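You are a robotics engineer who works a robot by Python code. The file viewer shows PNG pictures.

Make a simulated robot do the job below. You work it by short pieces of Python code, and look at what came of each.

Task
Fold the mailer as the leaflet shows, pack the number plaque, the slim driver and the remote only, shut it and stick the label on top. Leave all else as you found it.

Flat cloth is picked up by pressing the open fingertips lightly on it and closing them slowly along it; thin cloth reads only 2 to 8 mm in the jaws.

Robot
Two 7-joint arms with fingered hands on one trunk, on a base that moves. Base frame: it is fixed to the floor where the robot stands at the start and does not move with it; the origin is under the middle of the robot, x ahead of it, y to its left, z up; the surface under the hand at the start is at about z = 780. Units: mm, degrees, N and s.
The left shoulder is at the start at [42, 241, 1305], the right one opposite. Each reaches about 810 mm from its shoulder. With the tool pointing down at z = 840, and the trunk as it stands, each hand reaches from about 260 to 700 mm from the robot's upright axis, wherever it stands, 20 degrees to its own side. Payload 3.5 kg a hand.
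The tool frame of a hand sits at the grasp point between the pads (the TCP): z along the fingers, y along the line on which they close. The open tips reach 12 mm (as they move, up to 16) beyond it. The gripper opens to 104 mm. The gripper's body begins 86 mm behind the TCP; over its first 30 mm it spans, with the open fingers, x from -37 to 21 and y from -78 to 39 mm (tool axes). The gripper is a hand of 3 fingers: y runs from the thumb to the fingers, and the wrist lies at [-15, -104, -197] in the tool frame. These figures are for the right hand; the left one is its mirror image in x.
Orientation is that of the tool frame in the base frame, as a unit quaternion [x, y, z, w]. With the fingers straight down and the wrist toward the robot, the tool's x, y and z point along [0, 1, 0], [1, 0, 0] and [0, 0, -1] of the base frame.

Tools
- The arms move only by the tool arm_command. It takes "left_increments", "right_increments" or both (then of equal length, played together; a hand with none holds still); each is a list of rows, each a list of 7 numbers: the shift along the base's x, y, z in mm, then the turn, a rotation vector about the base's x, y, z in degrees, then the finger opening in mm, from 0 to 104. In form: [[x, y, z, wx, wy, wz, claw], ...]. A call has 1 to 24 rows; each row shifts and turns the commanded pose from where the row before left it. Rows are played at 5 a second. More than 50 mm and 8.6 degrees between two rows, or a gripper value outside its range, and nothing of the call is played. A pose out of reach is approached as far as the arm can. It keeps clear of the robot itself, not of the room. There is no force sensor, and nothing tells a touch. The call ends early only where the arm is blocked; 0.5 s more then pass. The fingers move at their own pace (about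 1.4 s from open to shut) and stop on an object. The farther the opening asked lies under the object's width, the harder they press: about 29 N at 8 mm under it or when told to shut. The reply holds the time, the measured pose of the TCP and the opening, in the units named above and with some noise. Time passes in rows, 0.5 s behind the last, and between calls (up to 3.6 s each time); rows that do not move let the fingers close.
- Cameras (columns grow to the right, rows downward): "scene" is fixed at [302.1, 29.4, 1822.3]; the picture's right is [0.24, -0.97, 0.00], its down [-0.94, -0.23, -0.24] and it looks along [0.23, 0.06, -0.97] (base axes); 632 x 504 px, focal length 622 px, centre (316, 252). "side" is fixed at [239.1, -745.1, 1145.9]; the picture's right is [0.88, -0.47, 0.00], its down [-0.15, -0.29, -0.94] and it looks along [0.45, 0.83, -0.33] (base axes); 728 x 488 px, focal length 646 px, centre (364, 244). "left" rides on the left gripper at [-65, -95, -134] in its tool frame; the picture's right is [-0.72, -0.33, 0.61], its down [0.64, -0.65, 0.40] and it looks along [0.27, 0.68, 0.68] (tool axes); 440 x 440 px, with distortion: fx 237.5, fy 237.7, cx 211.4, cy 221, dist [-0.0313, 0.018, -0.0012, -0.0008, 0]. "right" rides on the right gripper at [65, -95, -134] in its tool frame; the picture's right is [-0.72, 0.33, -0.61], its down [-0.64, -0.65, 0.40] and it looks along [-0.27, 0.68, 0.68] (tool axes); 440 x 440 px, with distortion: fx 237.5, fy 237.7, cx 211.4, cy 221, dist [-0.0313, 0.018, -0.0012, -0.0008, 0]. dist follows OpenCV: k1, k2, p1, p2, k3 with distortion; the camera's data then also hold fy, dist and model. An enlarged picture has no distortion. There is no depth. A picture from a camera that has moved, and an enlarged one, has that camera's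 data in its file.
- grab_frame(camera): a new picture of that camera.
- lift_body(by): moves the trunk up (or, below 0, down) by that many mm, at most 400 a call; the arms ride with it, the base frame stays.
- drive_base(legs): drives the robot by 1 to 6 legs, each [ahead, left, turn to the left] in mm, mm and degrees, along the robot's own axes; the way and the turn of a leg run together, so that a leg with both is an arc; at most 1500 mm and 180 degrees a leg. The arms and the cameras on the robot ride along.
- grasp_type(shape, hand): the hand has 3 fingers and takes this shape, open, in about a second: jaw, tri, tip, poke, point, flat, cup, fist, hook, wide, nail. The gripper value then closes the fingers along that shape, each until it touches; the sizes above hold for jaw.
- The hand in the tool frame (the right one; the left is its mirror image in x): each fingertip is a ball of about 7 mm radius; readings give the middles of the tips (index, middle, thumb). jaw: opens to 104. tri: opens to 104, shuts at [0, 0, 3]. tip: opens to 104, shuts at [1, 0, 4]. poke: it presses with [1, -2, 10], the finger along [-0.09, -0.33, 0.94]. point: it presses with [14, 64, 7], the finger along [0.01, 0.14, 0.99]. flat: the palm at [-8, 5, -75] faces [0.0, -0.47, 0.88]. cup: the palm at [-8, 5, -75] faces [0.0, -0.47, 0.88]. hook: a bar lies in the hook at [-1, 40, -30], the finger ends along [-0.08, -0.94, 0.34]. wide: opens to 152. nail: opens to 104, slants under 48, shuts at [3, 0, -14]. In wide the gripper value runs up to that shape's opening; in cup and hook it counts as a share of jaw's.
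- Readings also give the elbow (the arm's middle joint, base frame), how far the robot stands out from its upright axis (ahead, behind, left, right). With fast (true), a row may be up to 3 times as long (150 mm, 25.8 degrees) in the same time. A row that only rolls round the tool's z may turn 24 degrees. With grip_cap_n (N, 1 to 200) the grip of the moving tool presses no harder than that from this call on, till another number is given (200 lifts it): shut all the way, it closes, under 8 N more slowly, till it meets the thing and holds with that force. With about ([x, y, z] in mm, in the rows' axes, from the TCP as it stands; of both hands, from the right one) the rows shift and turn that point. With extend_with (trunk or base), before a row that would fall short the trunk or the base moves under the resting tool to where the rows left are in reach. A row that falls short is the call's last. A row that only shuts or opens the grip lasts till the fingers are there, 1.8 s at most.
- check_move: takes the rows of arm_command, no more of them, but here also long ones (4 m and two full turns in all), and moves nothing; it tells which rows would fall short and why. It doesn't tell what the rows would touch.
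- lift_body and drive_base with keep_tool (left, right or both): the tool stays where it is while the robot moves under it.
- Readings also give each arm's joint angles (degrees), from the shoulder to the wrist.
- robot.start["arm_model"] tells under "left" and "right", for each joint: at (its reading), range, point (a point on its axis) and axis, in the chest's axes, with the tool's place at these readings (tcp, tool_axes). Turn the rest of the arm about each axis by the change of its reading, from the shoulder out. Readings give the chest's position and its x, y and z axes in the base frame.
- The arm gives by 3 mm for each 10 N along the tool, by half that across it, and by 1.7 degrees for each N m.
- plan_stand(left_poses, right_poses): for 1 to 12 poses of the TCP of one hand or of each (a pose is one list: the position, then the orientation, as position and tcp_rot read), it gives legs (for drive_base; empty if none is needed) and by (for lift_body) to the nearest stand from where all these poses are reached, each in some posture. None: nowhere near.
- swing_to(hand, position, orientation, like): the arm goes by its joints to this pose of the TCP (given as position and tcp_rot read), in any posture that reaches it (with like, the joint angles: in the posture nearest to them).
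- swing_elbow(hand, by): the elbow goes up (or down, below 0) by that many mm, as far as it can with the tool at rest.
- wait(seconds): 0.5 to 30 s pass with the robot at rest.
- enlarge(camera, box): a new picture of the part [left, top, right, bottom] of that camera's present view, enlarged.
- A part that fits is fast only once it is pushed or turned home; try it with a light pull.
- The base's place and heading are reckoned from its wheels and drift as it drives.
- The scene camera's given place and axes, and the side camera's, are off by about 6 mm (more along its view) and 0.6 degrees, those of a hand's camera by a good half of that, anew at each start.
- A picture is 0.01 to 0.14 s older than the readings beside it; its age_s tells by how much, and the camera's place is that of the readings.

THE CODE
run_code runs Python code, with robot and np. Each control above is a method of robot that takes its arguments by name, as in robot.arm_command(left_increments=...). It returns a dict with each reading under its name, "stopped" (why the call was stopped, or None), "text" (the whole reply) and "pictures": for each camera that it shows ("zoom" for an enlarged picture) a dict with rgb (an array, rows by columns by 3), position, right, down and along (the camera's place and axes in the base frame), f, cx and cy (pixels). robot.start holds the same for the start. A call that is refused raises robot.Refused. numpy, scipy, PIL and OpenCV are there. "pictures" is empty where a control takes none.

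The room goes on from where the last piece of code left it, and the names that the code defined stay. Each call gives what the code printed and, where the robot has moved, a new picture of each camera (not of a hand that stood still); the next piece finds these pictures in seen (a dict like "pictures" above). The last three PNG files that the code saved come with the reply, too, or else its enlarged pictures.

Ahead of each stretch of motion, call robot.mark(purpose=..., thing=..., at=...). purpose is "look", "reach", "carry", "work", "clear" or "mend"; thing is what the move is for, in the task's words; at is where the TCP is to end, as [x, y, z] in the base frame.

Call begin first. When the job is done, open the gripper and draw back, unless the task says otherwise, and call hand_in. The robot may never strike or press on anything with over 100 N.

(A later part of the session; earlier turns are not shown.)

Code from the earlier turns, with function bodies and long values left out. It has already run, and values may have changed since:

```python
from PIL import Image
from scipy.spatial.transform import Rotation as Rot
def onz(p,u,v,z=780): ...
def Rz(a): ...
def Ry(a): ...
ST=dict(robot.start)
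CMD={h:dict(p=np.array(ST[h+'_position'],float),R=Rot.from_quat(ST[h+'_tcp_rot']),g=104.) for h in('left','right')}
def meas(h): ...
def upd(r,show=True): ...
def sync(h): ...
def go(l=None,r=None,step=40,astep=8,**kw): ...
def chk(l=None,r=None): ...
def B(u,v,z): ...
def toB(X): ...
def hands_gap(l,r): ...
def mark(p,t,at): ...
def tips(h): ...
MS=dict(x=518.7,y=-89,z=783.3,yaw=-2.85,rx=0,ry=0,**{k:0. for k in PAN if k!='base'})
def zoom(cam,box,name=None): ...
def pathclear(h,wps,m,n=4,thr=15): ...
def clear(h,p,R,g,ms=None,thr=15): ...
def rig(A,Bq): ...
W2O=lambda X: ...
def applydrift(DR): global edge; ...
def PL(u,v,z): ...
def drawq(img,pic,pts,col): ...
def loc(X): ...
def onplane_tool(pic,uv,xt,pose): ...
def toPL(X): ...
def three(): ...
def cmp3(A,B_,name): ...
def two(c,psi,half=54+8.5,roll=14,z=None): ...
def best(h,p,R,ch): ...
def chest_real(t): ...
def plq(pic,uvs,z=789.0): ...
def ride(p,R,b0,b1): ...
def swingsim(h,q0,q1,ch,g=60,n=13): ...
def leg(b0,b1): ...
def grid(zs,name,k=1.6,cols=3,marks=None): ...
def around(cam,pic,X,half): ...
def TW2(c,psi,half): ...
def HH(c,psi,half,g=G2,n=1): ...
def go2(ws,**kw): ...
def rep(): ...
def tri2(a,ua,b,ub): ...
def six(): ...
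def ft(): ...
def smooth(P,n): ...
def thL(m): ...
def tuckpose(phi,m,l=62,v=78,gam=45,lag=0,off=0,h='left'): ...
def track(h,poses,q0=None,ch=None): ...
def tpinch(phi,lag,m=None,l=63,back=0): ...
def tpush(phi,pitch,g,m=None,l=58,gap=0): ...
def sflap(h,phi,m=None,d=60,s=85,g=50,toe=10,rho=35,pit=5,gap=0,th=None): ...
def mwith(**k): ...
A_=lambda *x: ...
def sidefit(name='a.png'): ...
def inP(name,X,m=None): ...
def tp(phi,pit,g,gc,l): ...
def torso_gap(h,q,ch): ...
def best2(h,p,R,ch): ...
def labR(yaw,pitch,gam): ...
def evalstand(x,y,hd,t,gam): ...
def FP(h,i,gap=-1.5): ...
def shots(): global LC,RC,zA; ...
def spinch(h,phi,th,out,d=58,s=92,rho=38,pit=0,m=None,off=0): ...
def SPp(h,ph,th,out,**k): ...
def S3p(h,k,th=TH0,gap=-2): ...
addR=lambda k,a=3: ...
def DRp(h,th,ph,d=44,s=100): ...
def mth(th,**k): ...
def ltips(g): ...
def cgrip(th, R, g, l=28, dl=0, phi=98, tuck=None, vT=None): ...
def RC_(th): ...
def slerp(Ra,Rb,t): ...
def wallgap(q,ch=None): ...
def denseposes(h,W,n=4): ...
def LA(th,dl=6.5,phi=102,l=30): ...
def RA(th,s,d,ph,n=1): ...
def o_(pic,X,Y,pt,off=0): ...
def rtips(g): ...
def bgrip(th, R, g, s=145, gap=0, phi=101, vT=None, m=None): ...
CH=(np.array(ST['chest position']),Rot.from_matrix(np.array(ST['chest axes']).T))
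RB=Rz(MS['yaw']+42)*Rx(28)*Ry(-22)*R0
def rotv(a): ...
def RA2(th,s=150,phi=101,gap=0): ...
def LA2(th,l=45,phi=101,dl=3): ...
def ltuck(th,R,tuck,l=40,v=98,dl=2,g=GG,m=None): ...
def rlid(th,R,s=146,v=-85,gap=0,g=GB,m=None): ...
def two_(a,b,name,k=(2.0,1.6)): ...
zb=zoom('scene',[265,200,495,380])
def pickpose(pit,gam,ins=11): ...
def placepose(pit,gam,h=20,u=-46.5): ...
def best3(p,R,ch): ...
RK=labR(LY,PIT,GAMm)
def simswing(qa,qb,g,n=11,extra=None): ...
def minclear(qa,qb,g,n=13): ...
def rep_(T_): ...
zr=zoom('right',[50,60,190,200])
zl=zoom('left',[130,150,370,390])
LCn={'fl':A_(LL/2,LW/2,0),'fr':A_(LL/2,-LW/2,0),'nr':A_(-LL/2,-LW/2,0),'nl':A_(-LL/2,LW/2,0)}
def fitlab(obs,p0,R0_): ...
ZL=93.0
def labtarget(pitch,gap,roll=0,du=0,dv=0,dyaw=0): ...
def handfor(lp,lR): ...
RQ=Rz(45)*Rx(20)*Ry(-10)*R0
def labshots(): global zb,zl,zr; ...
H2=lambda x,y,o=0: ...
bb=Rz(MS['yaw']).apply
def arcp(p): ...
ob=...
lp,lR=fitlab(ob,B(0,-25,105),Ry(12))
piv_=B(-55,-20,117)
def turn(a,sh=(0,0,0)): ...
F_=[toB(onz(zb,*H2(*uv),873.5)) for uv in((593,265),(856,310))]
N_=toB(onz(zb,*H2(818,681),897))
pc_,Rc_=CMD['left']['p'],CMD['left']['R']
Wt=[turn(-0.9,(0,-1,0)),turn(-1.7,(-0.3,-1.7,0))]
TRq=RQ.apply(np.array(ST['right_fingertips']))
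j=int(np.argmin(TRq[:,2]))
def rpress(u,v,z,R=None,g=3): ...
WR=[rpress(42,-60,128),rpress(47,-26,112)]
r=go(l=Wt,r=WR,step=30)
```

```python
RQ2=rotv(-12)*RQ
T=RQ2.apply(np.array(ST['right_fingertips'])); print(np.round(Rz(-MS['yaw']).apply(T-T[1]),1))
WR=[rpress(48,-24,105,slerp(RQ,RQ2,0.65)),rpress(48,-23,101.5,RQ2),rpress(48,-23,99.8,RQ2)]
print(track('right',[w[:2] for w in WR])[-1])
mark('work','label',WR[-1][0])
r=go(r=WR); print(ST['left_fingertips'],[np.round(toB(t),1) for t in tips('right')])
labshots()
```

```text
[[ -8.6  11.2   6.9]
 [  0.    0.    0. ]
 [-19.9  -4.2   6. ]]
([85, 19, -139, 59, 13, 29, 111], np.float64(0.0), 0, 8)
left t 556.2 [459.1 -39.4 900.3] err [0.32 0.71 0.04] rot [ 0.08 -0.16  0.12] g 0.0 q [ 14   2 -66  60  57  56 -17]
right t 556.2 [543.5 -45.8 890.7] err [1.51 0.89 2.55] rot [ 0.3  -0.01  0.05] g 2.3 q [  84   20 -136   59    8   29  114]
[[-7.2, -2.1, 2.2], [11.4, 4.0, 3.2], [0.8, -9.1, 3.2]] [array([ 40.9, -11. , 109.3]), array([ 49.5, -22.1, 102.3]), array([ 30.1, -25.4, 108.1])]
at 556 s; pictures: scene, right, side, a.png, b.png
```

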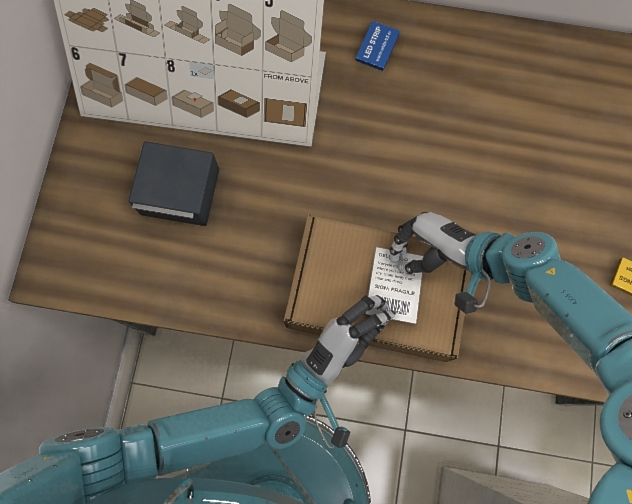

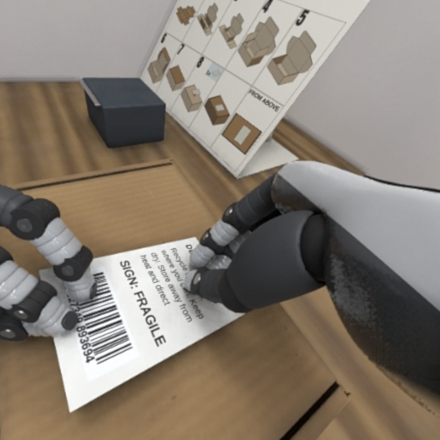

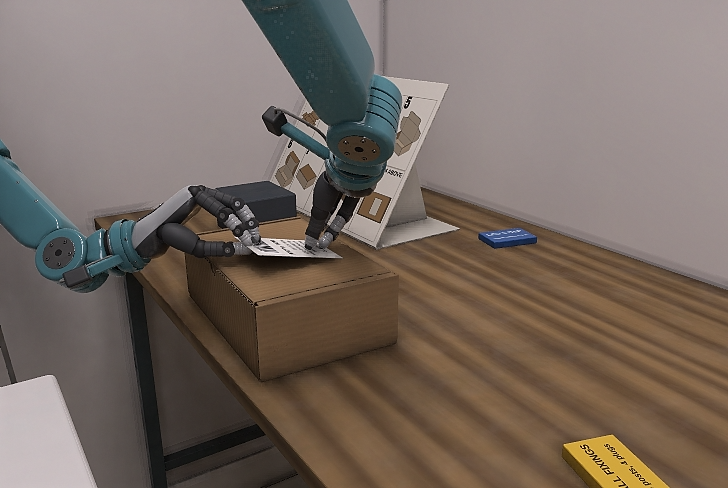

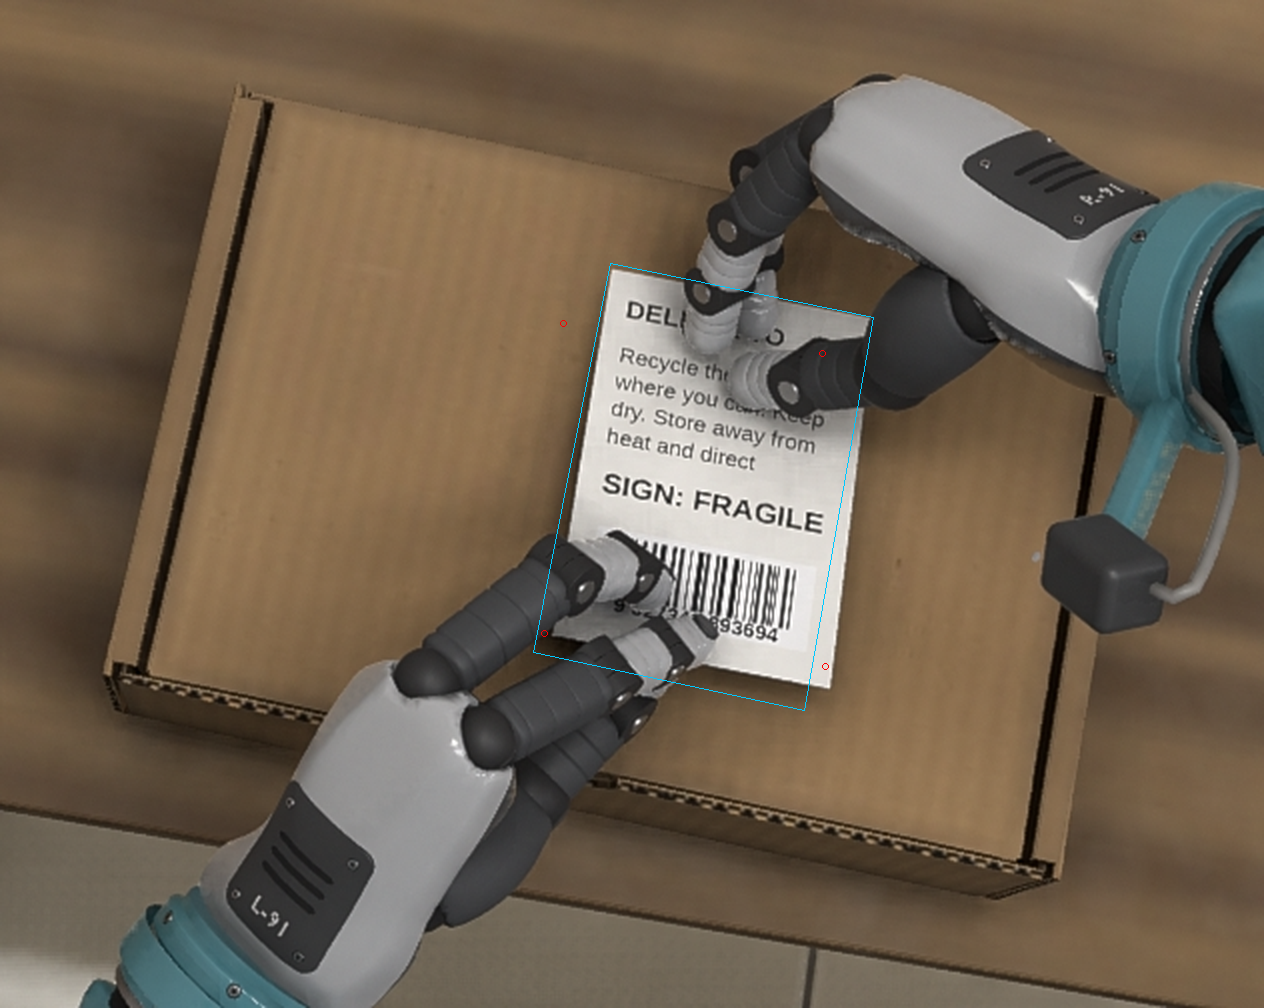

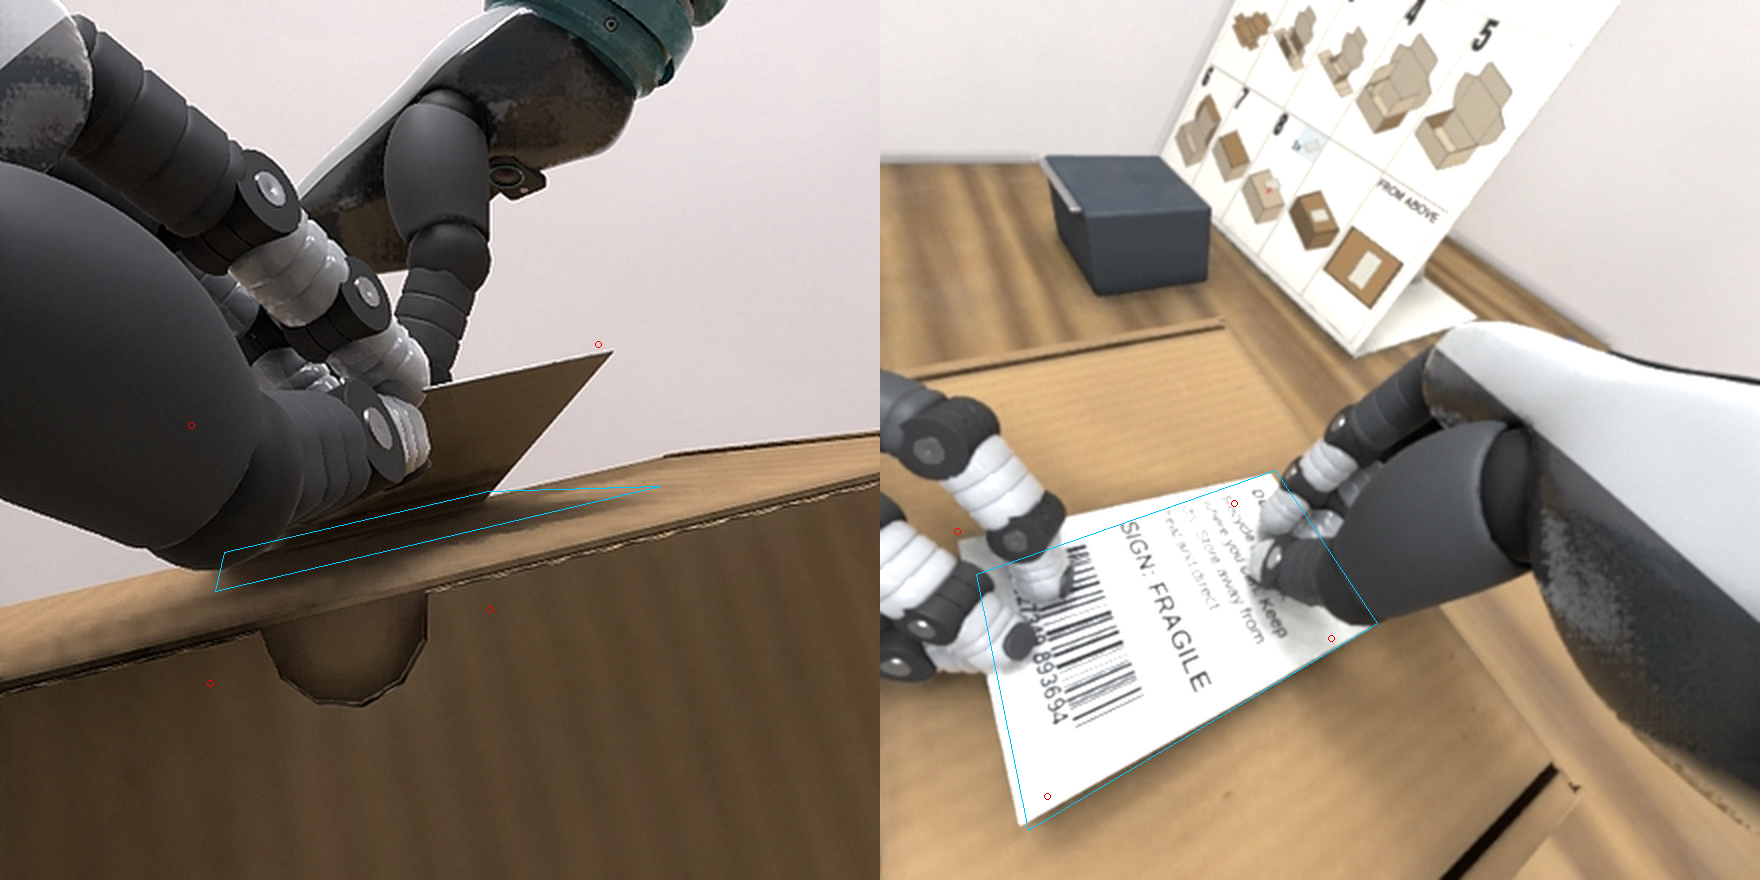

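```python
pc_,Rc_=CMD['left']['p'],CMD['left']['R']; RF=Rz(-15)*labR(0,50,35)
WO=[(pc_+bb([0,0,0.5]),Rc_,11,2),(pc_+bb([-7,1,0]),Rc_,12),(pc_+bb([-15,4,0]),Rc_,12),(pc_+bb([-25,14,3]),Rc_,14),(pc_+bb([-35,60,25]),slerp(Rc_,RF,0.3),25),(A_(410,130,960),slerp(Rc_,RF,0.7),35),(A_(410,215,975),RF,45)]
pathclear('left',WO,MS,n=2,thr=7); rep_(track('left',[w[:2] for w in WO])[-3:])
chk(l=WO)
pr=CMD['right']['p']
mark('clear','label',WO[-1][0])
r=go(l=WO[:5],r=[(pr,RQ2,3,3),(pr+A_(0,0,-1.2),RQ2,3,2)],step=30); print(r['left_elbow'],[np.round(toB(t),1) for t in tips('right')])
labshots()
```

```text
([7, 20, -63, 88, 62, 44, -25], np.float64(0.1), 11, 43) 133 -3 [426.  17. 932.] 27
   ([4, 46, -59, 108, 67, 36, -18], np.float64(0.0), 7, 36) 11 31 [411. 132. 957.] 67
   ([8, 65, -62, 111, 61, 38, 2], np.float64(0.1), 7, 33) -50 76 [407. 219. 970.] 104
every row is in reach
left fingertips at the last pose, as now bent (base frame): [[405.0, 209.0, 975.0], [421.0, 220.0, 972.0], [405.0, 215.0, 965.0]]
left t 559.1 [422.8  18.8 925.2] err [ 1.09  0.17 -0.06] rot [0.26 0.03 0.08] g 24.2 q [  6  20 -63  87  60  44 -24]
right t 559.1 [542.5 -45.4 888.2] err [0.51 1.29 1.25] rot [ 0.25 -0.11  0.04] g 3.2 q [  83   20 -133   59    5   29  116]
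[122.5, 373.8, 1026.5] [array([ 39.9, -10.6, 106.8]), array([ 50. , -21.1, 100. ]), array([ 29.3, -26.6, 106.5])]
at 559 s; pictures: scene, left, side, a.png, b.png
```

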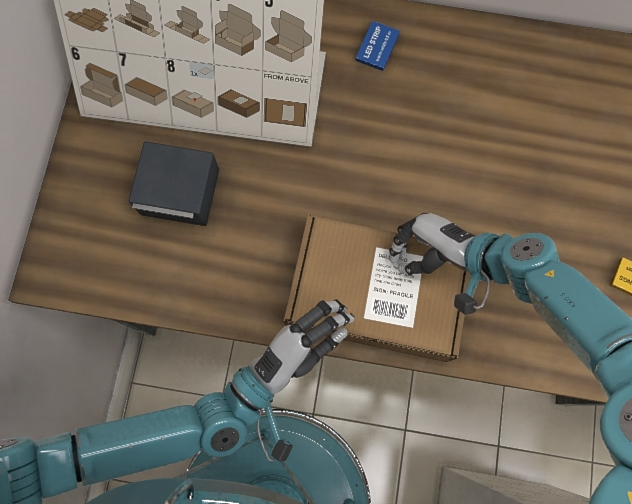

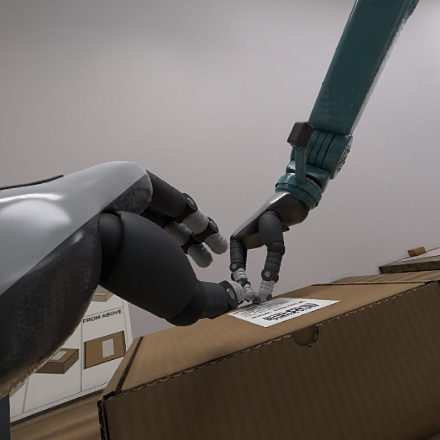

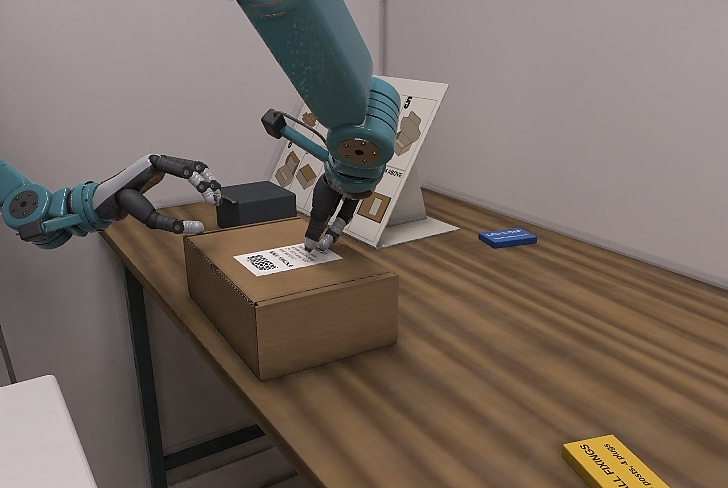

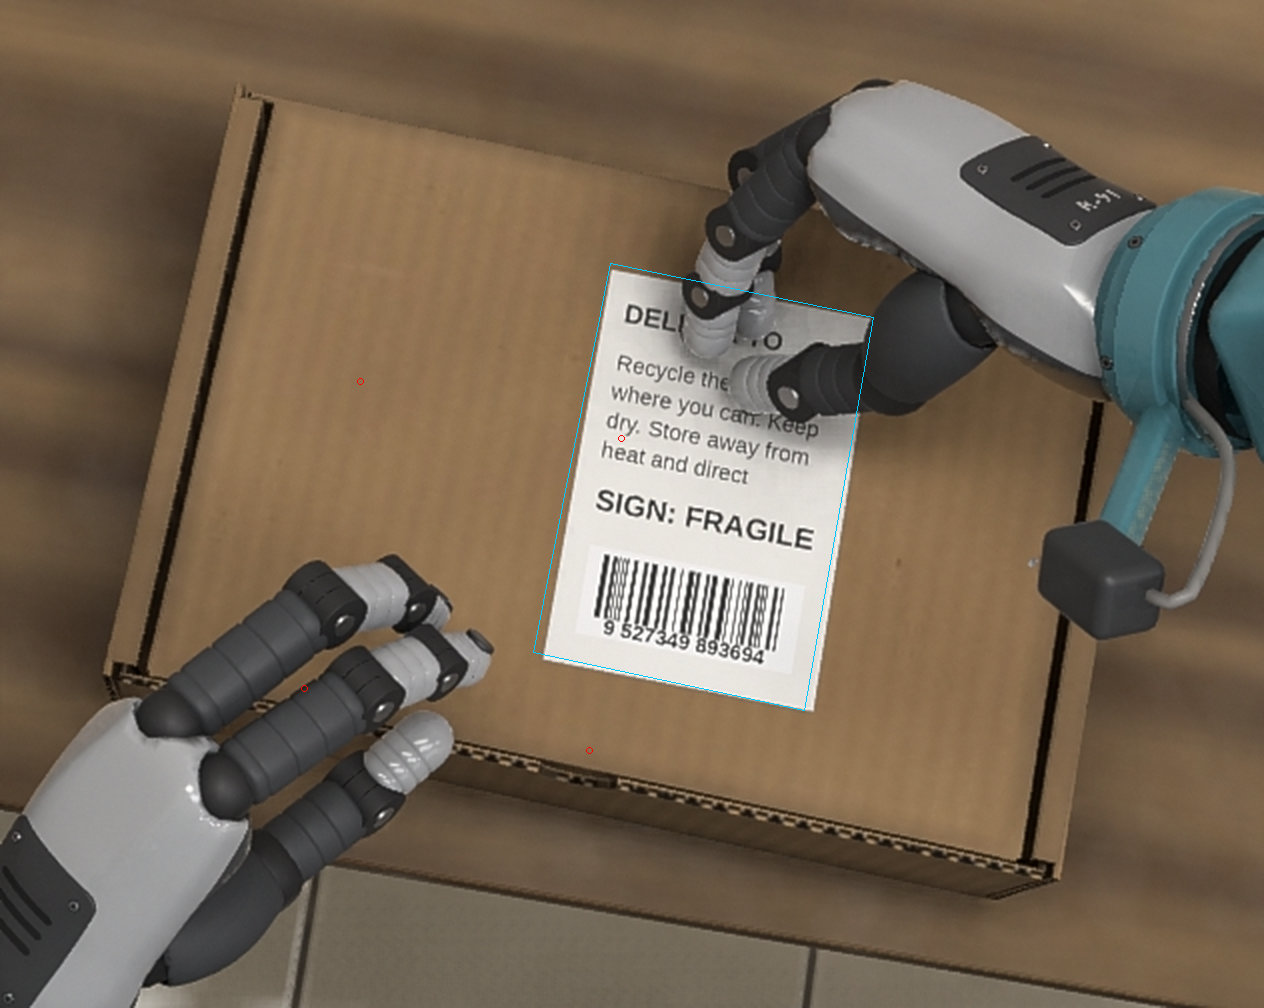

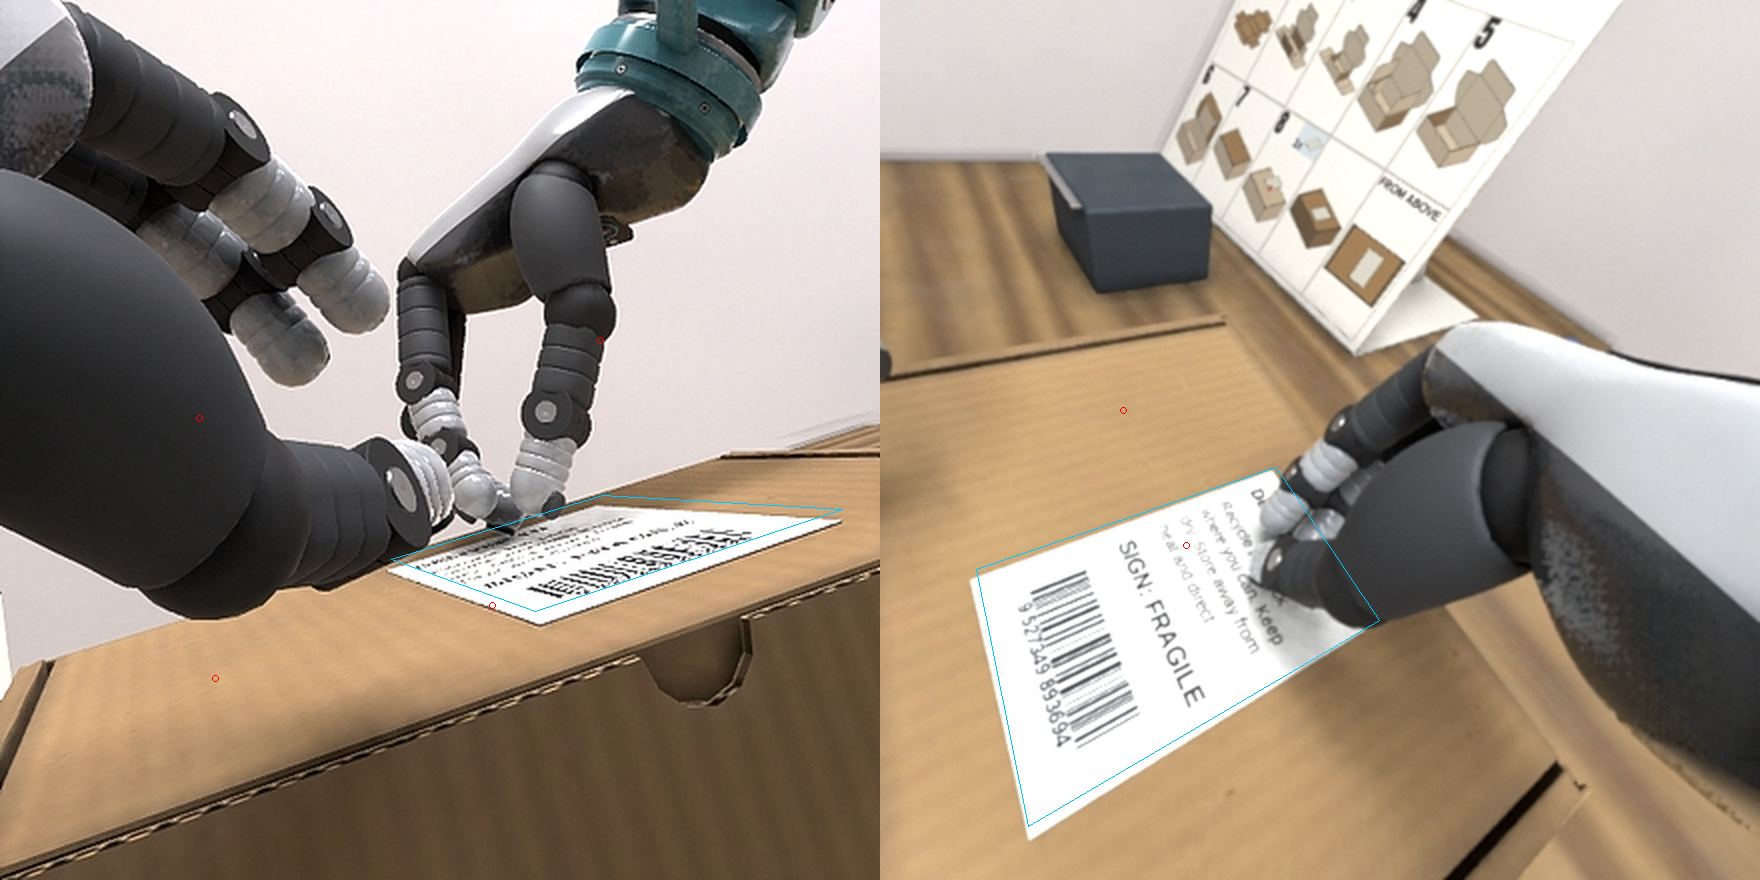

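```python
pc_,Rc_=CMD['left']['p'],CMD['left']['R']
for tg,R in(((470,170,960),Rc_),((480,170,950),RK),((450,120,950),RK),((500,180,970),RK),((440,100,950),Rc_),((490,170,960),labR(10,60,30))):
    T_=track('left',denseposes('left',[(A_(*tg),R)],4)); print(tg,[(wallgap(np.array(r[0],float)),torso_gap('left',np.array(r[0],float),CH)) for r in T_],T_[-1][0],clear('left',A_(*tg),R,50,MS,60)[:60])
```

```text
(470, 170, 960) [(102, 19), (74, 47), (47, 74), (22, 89)] [9, 44, -58, 97, 63, 43, -8] 
(480, 170, 950) [(107, 14), (79, 47), (55, 71), (34, 95)] [8, 41, -56, 96, 65, 42, -13] 
(450, 120, 950) [(112, 12), (97, 20), (77, 37), (58, 52)] [4, 35, -56, 98, 66, 41, -22] stripL/t3-43 sideL/t3-45 lid/t3-46 flapL/t3-48 innerL/t3+48 
(500, 180, 970) [(103, 23), (74, 54), (51, 82), (26, 112)] [10, 43, -54, 98, 67, 39, -13] 
(440, 100, 950) [(117, 4), (98, 19), (83, 32), (64, 47)] [6, 34, -59, 97, 64, 42, -19] stripL/t3-40 lid/t3-41 innerL/t3+43 flapL/t3-44 sideL/t3+44 
(490, 170, 960) [(115, 5), (98, 22), (87, 32), (75, 51)] [-1, 30, -44, 100, 74, 41, -40]
at 559 s; pictures: none, as the robot has not moved
```

```python
wl=(CMD['left']['p'],CMD['left']['R'],25)
print([hands_gap(wl,rpress(u,v,96)) for u,v in((-27,6),(0,6),(-27,-20))])
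zb0=zb
WR=[rpress(48,-23,96,RQ2),(*rpress(48,-23,96,RQ2),3),rpress(44,-22,97,slerp(RQ2,RQ,0.4)),rpress(38,-21,97.3,slerp(RQ2,RQ,0.75)),rpress(31,-20,97,RQ)]
mark('work','label',WR[-1][0])
r=go(r=WR); print([np.round(toB(t),1) for t in tips('right')])
labshots()
```

```text
[(42, 3, 1), (62, 0, 8), (59, 0, 2)]
left t 560.8 [422.8  18.4 925.3] err [ 1.09 -0.23  0.04] rot [ 0.12 -0.03  0.12] g 24.2 q [  6  20 -63  87  60  44 -24]
right t 560.8 [523.6 -44.4 883.8] err [1.61 0.55 1.25] rot [ 0.2  -0.18 -0.24] g 2.6 q [  78   31 -123   76    2   11  100]
[array([ 21.4,  -8.9, 102.9]), array([ 32.6, -19.5,  98.3]), array([ 10.9, -24.9, 100.4])]
at 561 s; pictures: scene, right, side, a.png, b.png
```

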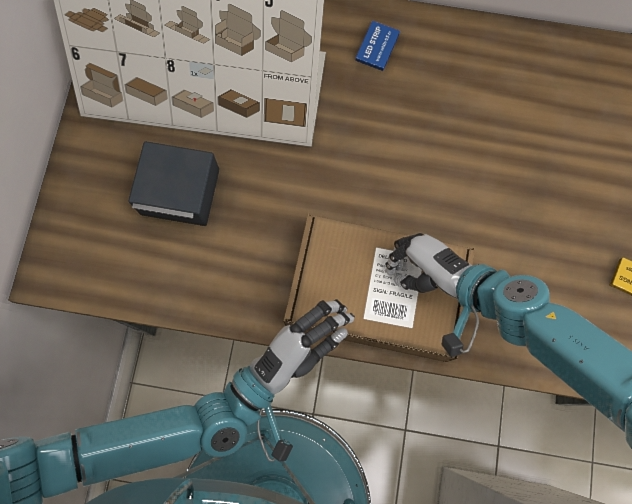

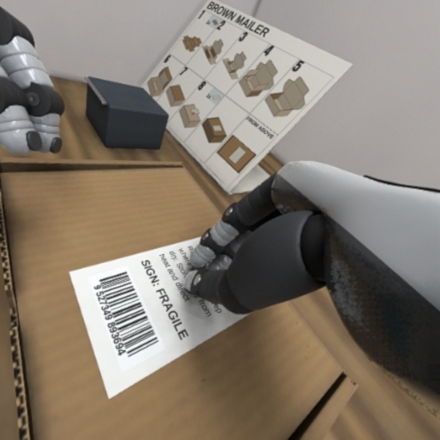

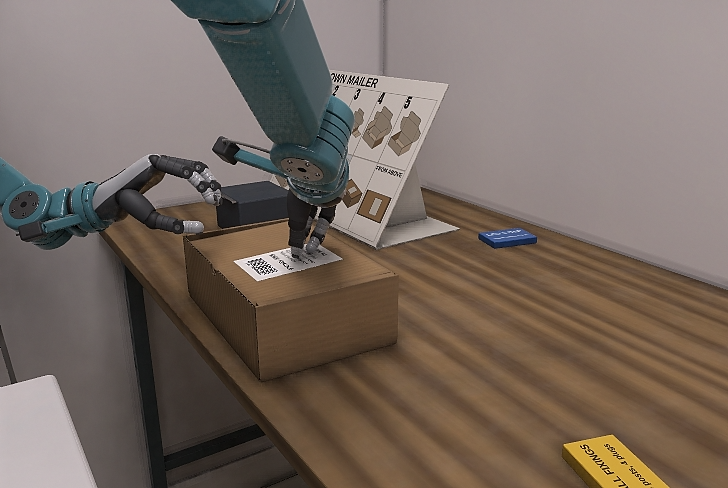

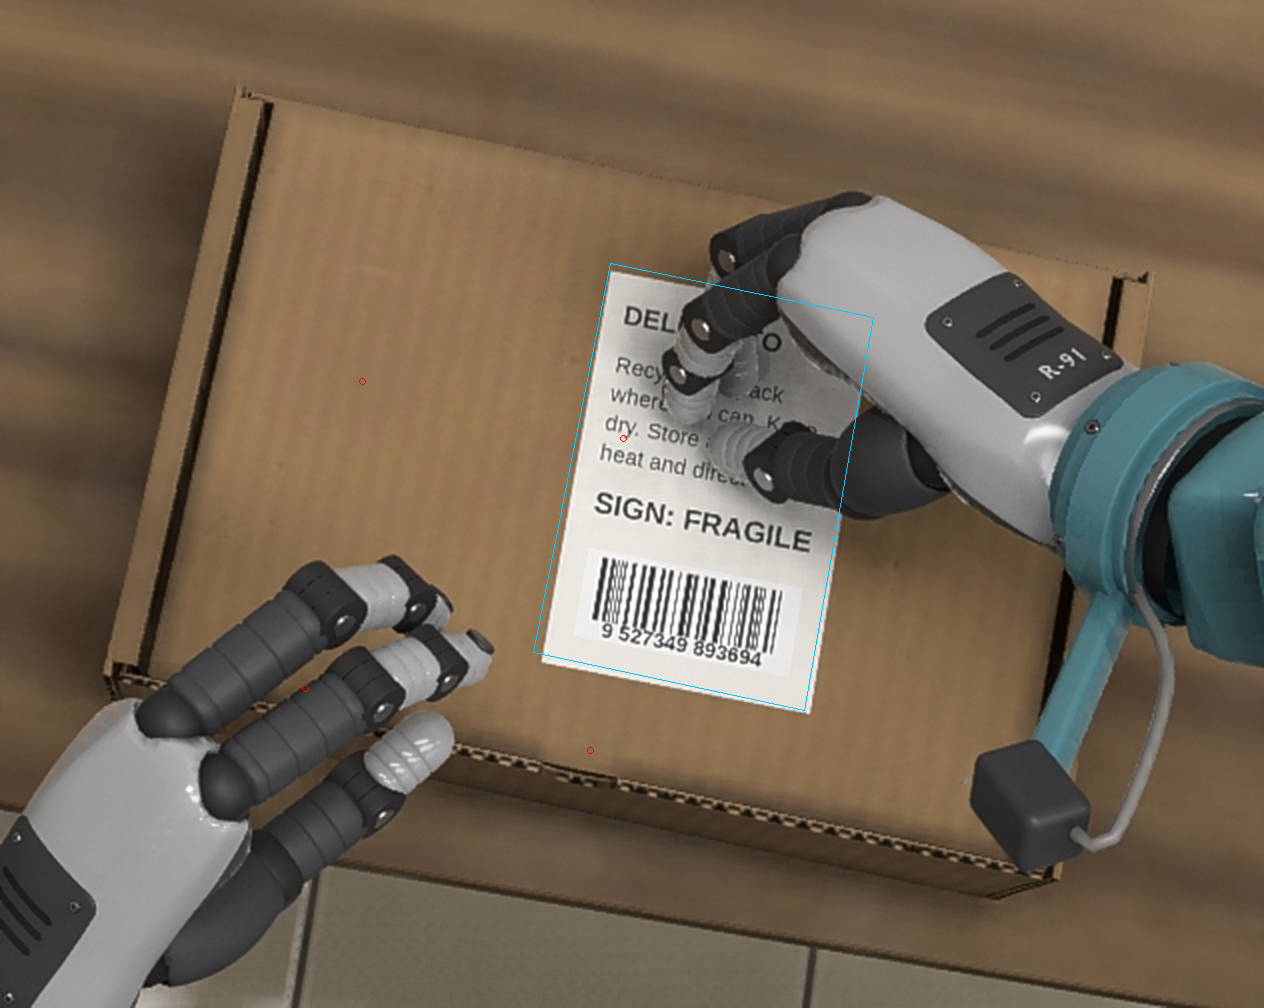

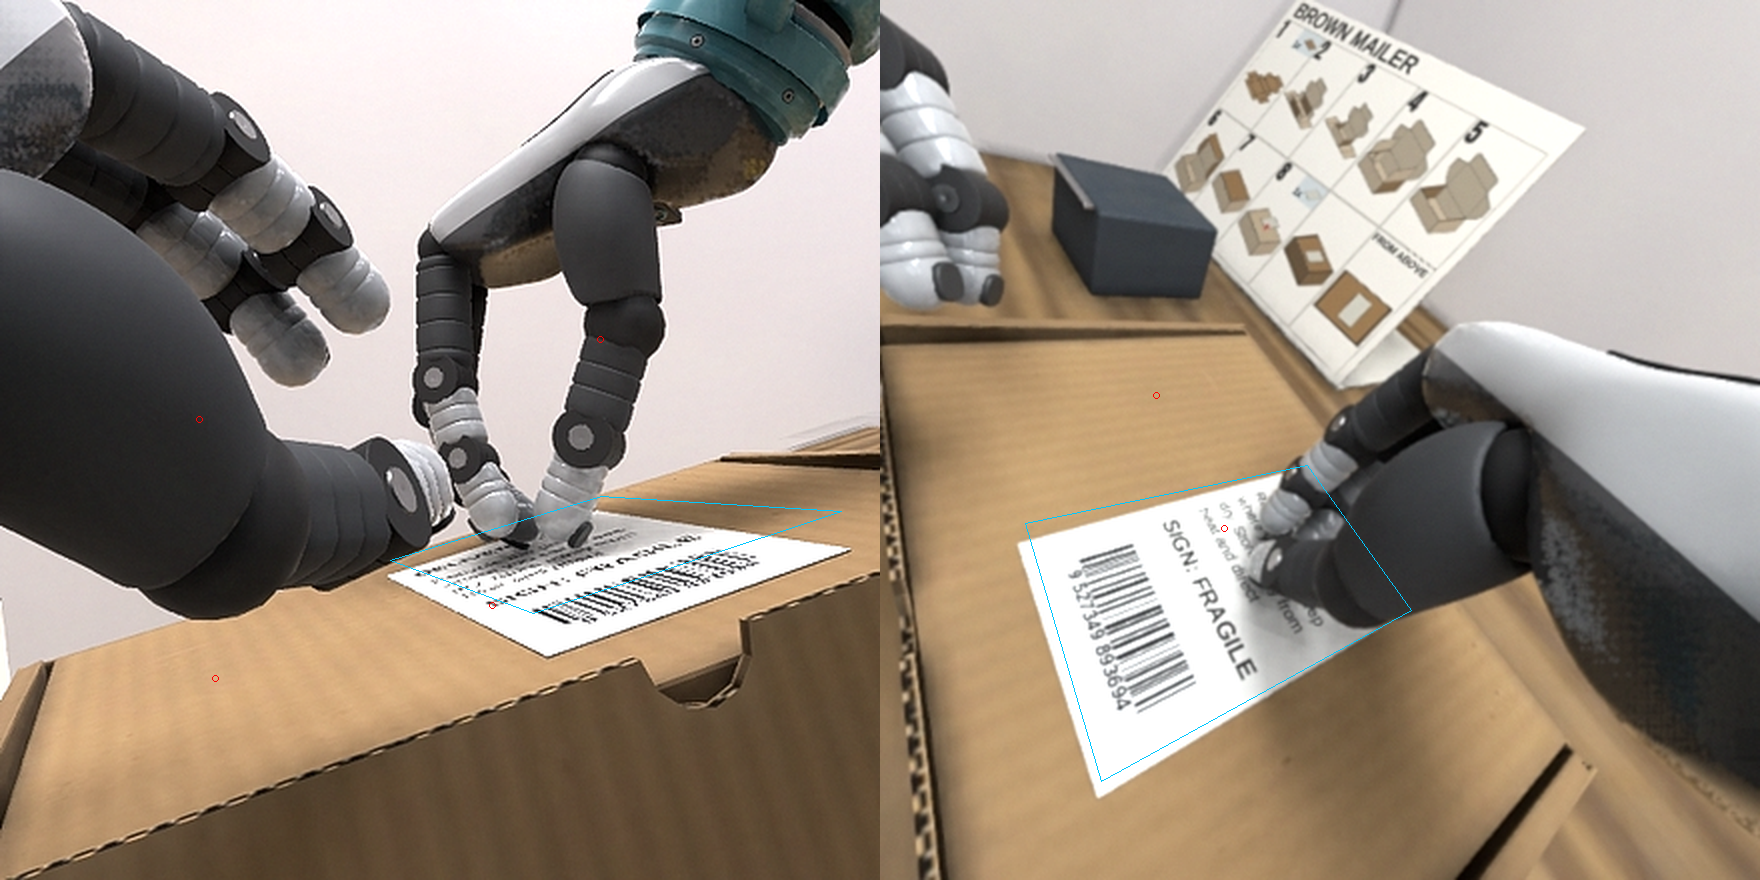

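```python
def sm(u,v,dz=0,n=1): return (*rpress(u,v,ZL-8.5*(85-u)/169+6.5-2.6+dz),n)
WR=[sm(10,-20),sm(10,-20,-1.5,2),sm(-28,-19),sm(-28,7),sm(47,7),sm(47,-44),sm(-28,-44),sm(-26,-44,6),sm(-22,-50,30)]
print(track('right',[w[:2] for w in WR]))
mark('work','label',WR[-3][0])
r=go(r=WR,step=22); print([np.round(toB(t),1) for t in tips('right')])
labshots()
zs=zoom('side',[170,200,420,390]); Image.fromarray(np.clip(zs['rgb']*1.5,0,255).astype('uint8')).resize((1456,976),Image.LANCZOS).save('c.png')
```

```text
[([77, 34, -122, 81, 1, 8, 99], np.float64(0.0), 5, 25), ([77, 34, -122, 81, 1, 8, 99], np.float64(0.0), 0, 25), ([75, 39, -121, 91, 0, 2, 96], np.float64(0.2), 10, 26), ([75, 35, -121, 91, 0, -1, 97], np.float64(0.0), 3, 26), ([78, 25, -123, 70, 4, 12, 101], np.float64(0.0), 8, 24), ([78, 31, -123, 69, 3, 17, 99], np.float64(0.0), 3, 24), ([75, 42, -121, 90, 1, 5, 94], np.float64(0.0), 8, 26), ([77, 42, -122, 91, 1, 5, 95], np.float64(0.1), 1, 25), ([83, 43, -126, 94, 2, 5, 97], np.float64(0.0), 6, 21)]
left t 565.5 [423.   18.6 925.2] err [ 1.29 -0.03 -0.06] rot [ 0.19 -0.18  0.11] g 24.2 q [  6  20 -62  88  61  44 -24]
right t 565.5 [469.6 -76.3 907.4] err [-0.47  0.48  0.33] rot [ 0.08  0.12 -0.18] g 2.6 q [  83   43 -125   94    0    5   98]
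[array([-33.7, -38.9, 126.4]), array([-23.8, -49.9, 121.2]), array([-44.2, -55. , 124.1])]
at 565 s; pictures: scene, right, side, a.png, b.png, c.png
```

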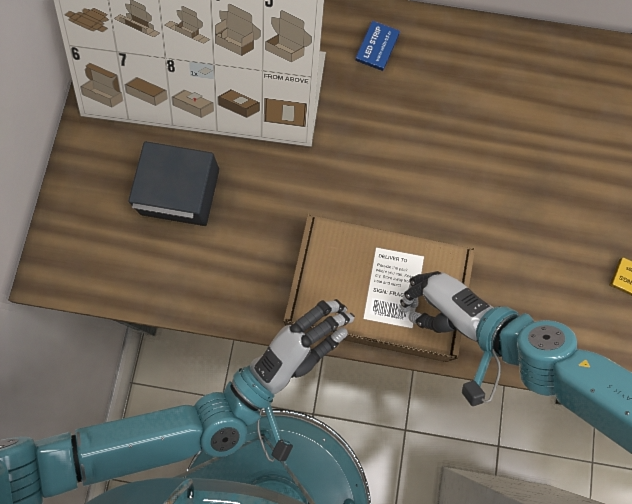

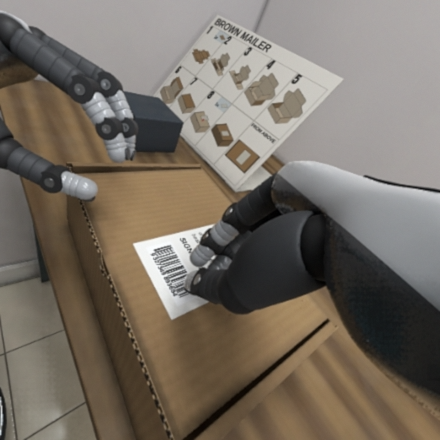

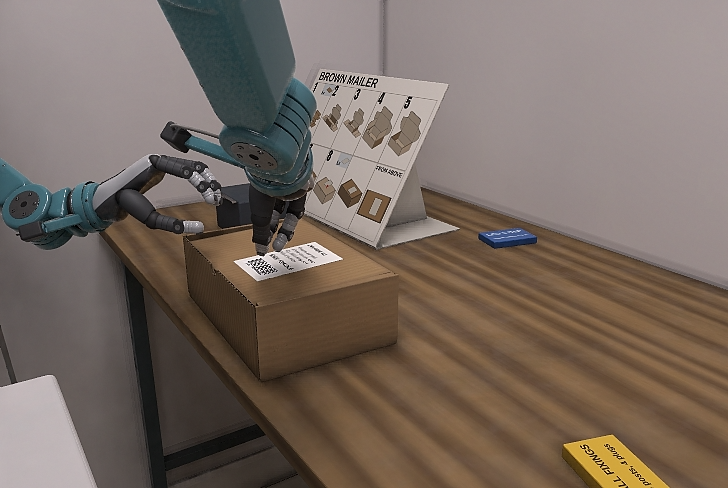

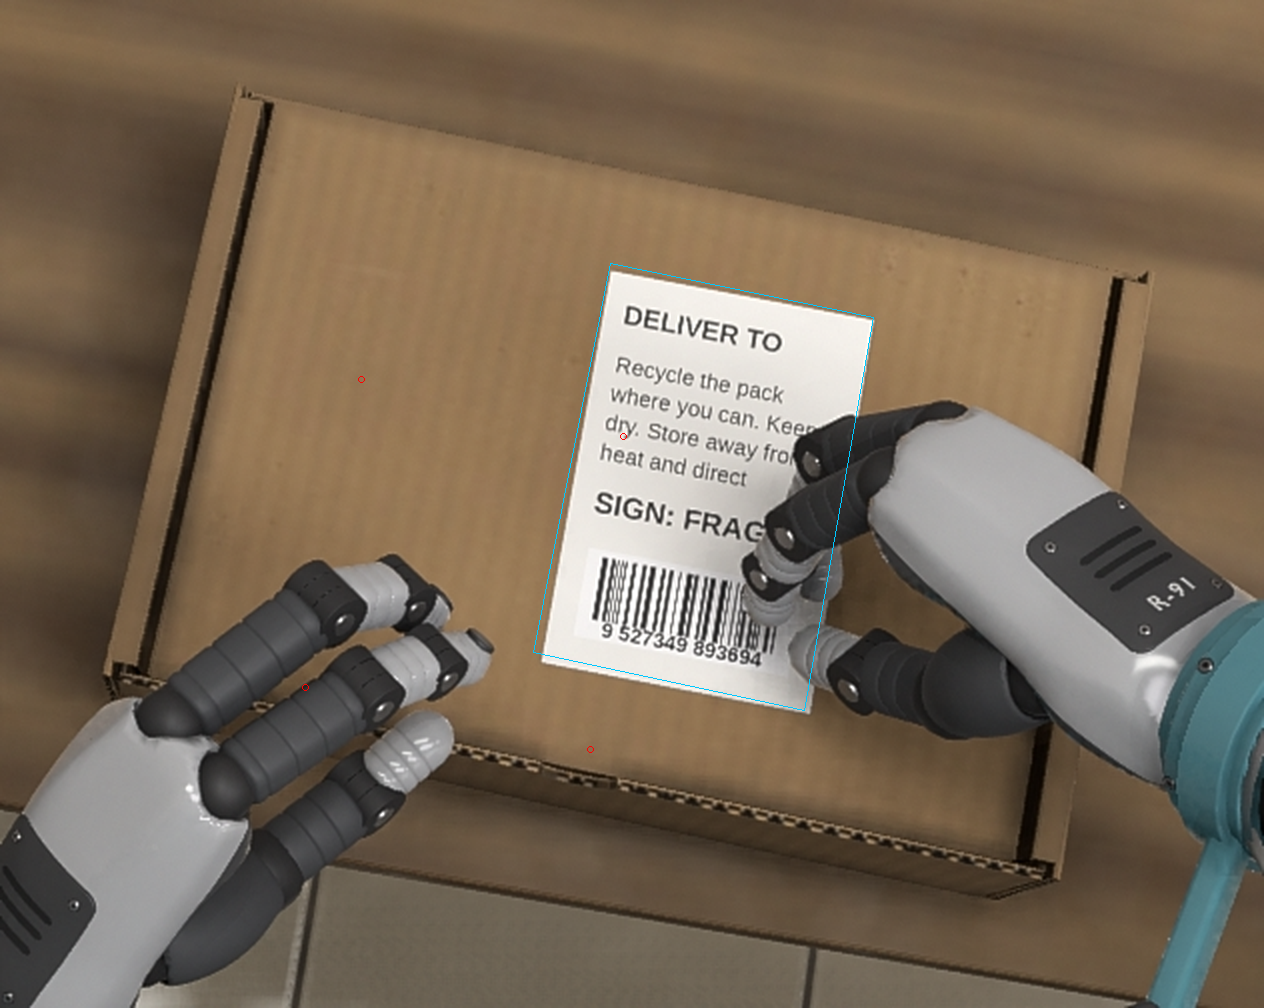

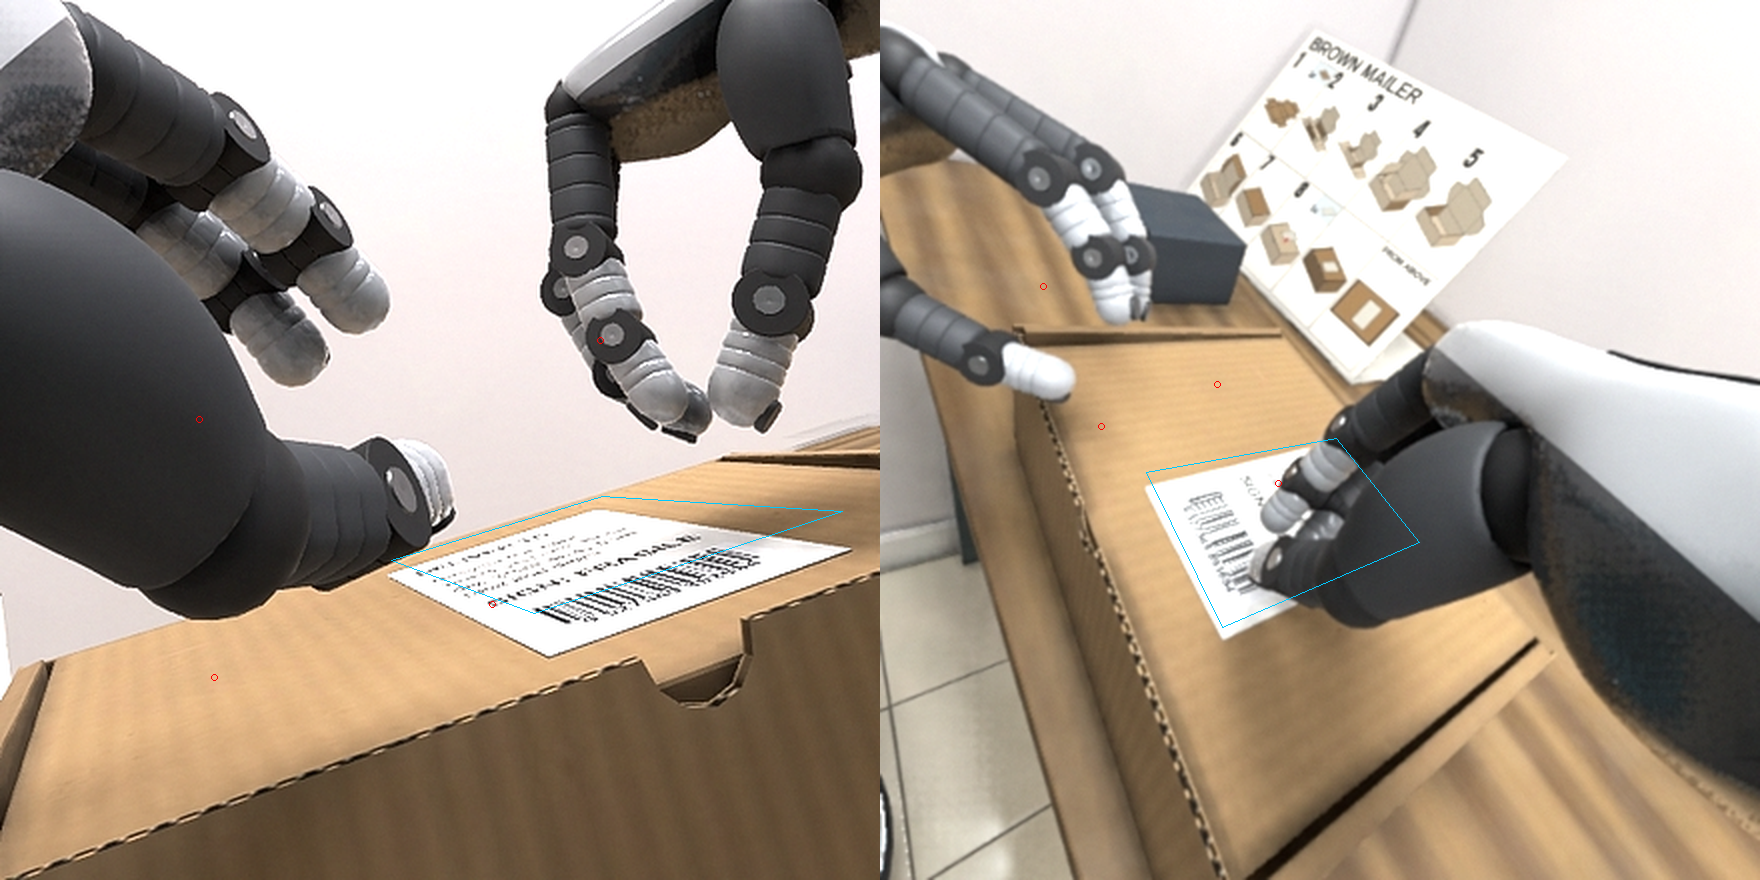

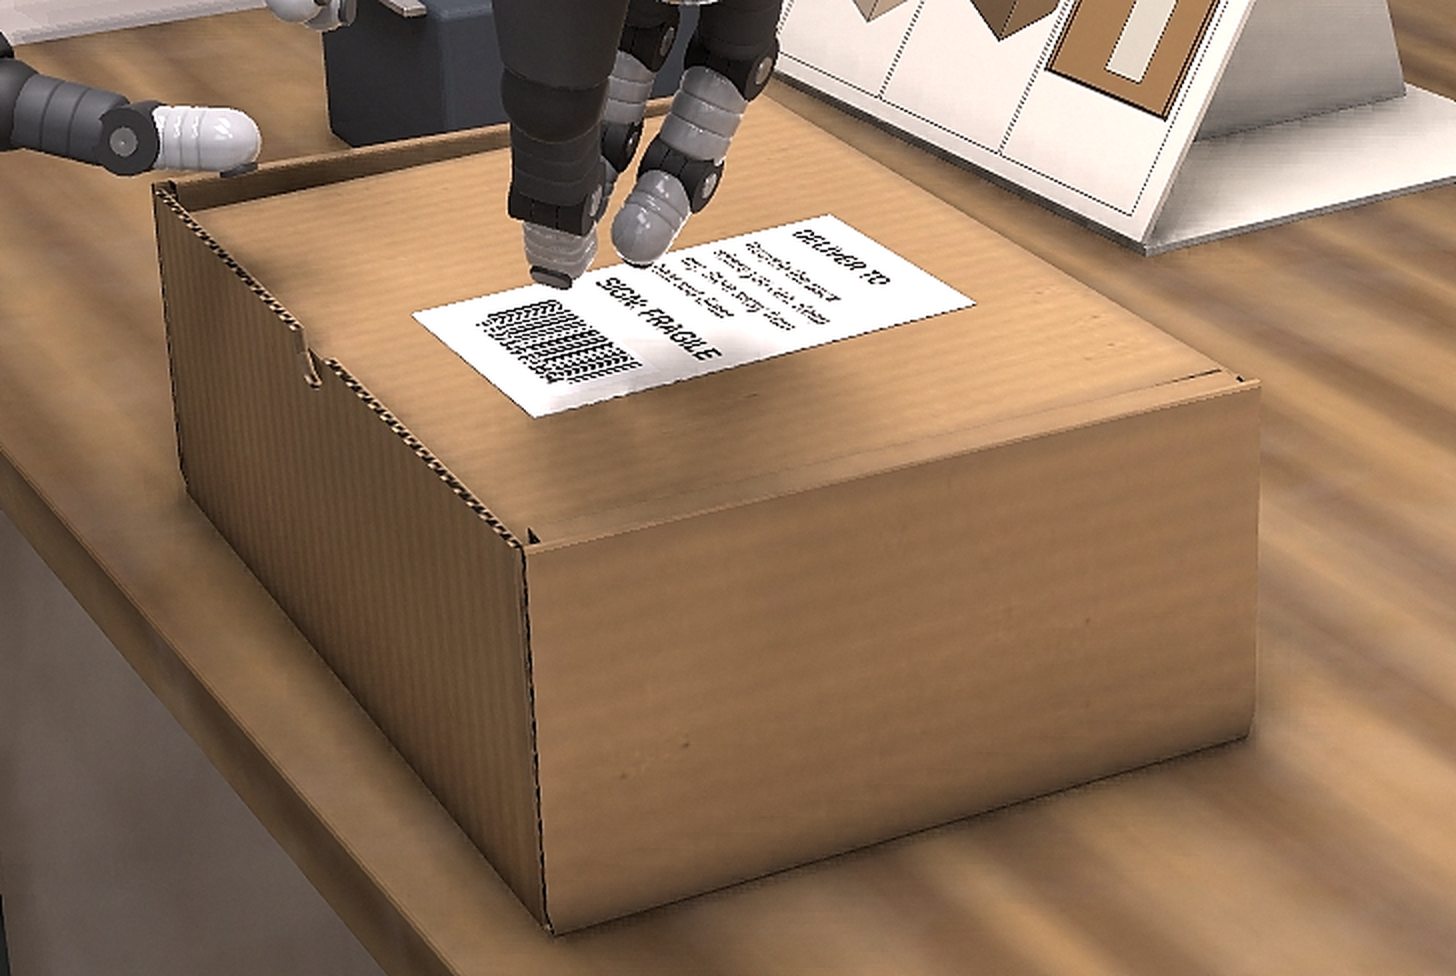

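```python
mark('clear','mailer',CMD['right']['p']+A_(-30,-110,150))
r=robot.lift_body(by=130); upd(r,show=False); print(r['stopped'],r['chest position']); sync('left'); sync('right')
CH=(np.array(ST['chest position']),Rot.from_matrix(np.array(ST['chest axes']).T))
pl,Rl=CMD['left']['p'],CMD['left']['R']; pr,Rr_=CMD['right']['p'],CMD['right']['R']
WL=[(pl+A_(5,55,0),slerp(Rl,RK,0.5),90,5)]; WR=[(pr+A_(-25,-120,15),slerp(Rr_,RB,0.6),90,5)]
T_=track('left',denseposes('left',WL,3)); gaps=[wallgap(np.array(t[0],float)) for t in T_]; print(pl,pr,gaps)
assert min(gaps)>60
r=go(l=WL,r=WR,grip_cap_n=200); print(r['left_elbow'],r['stands out'])
zb=zoom('scene',[265,200,495,380]); Image.fromarray(zb['rgb']).resize((1264,1008),Image.LANCZOS).save('a.png')
zs=zoom('side',[170,200,420,390]); Image.fromarray(np.clip(zs['rgb']*1.5,0,255).astype('uint8')).resize((1456,976),Image.LANCZOS).save('c.png')
```

```text
None [42.9, 58.9, 1445.6]
[ 421.5   17.7 1053.9] [ 470.3  -76.3 1037. ] [153, 136, 125]
left t 569.1 [ 428.3   72.9 1054.9] err [1.8 0.2 1. ] rot [-0.37  0.38 -0.34] g 90.4 q [ -7  19 -42  90  38  33  -6]
right t 569.1 [ 444.7 -196.5 1051.7] err [-0.6 -0.2 -0.3] rot [-0.09 -0.27  0.25] g 91.6 q [  81   58 -129   86   16   30   78]
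[62.7, 380.2, 1155.2] [489.0, 240.0, 396.0, 554.0]
at 569 s; pictures: scene, right, left, side, a.png, c.png
```

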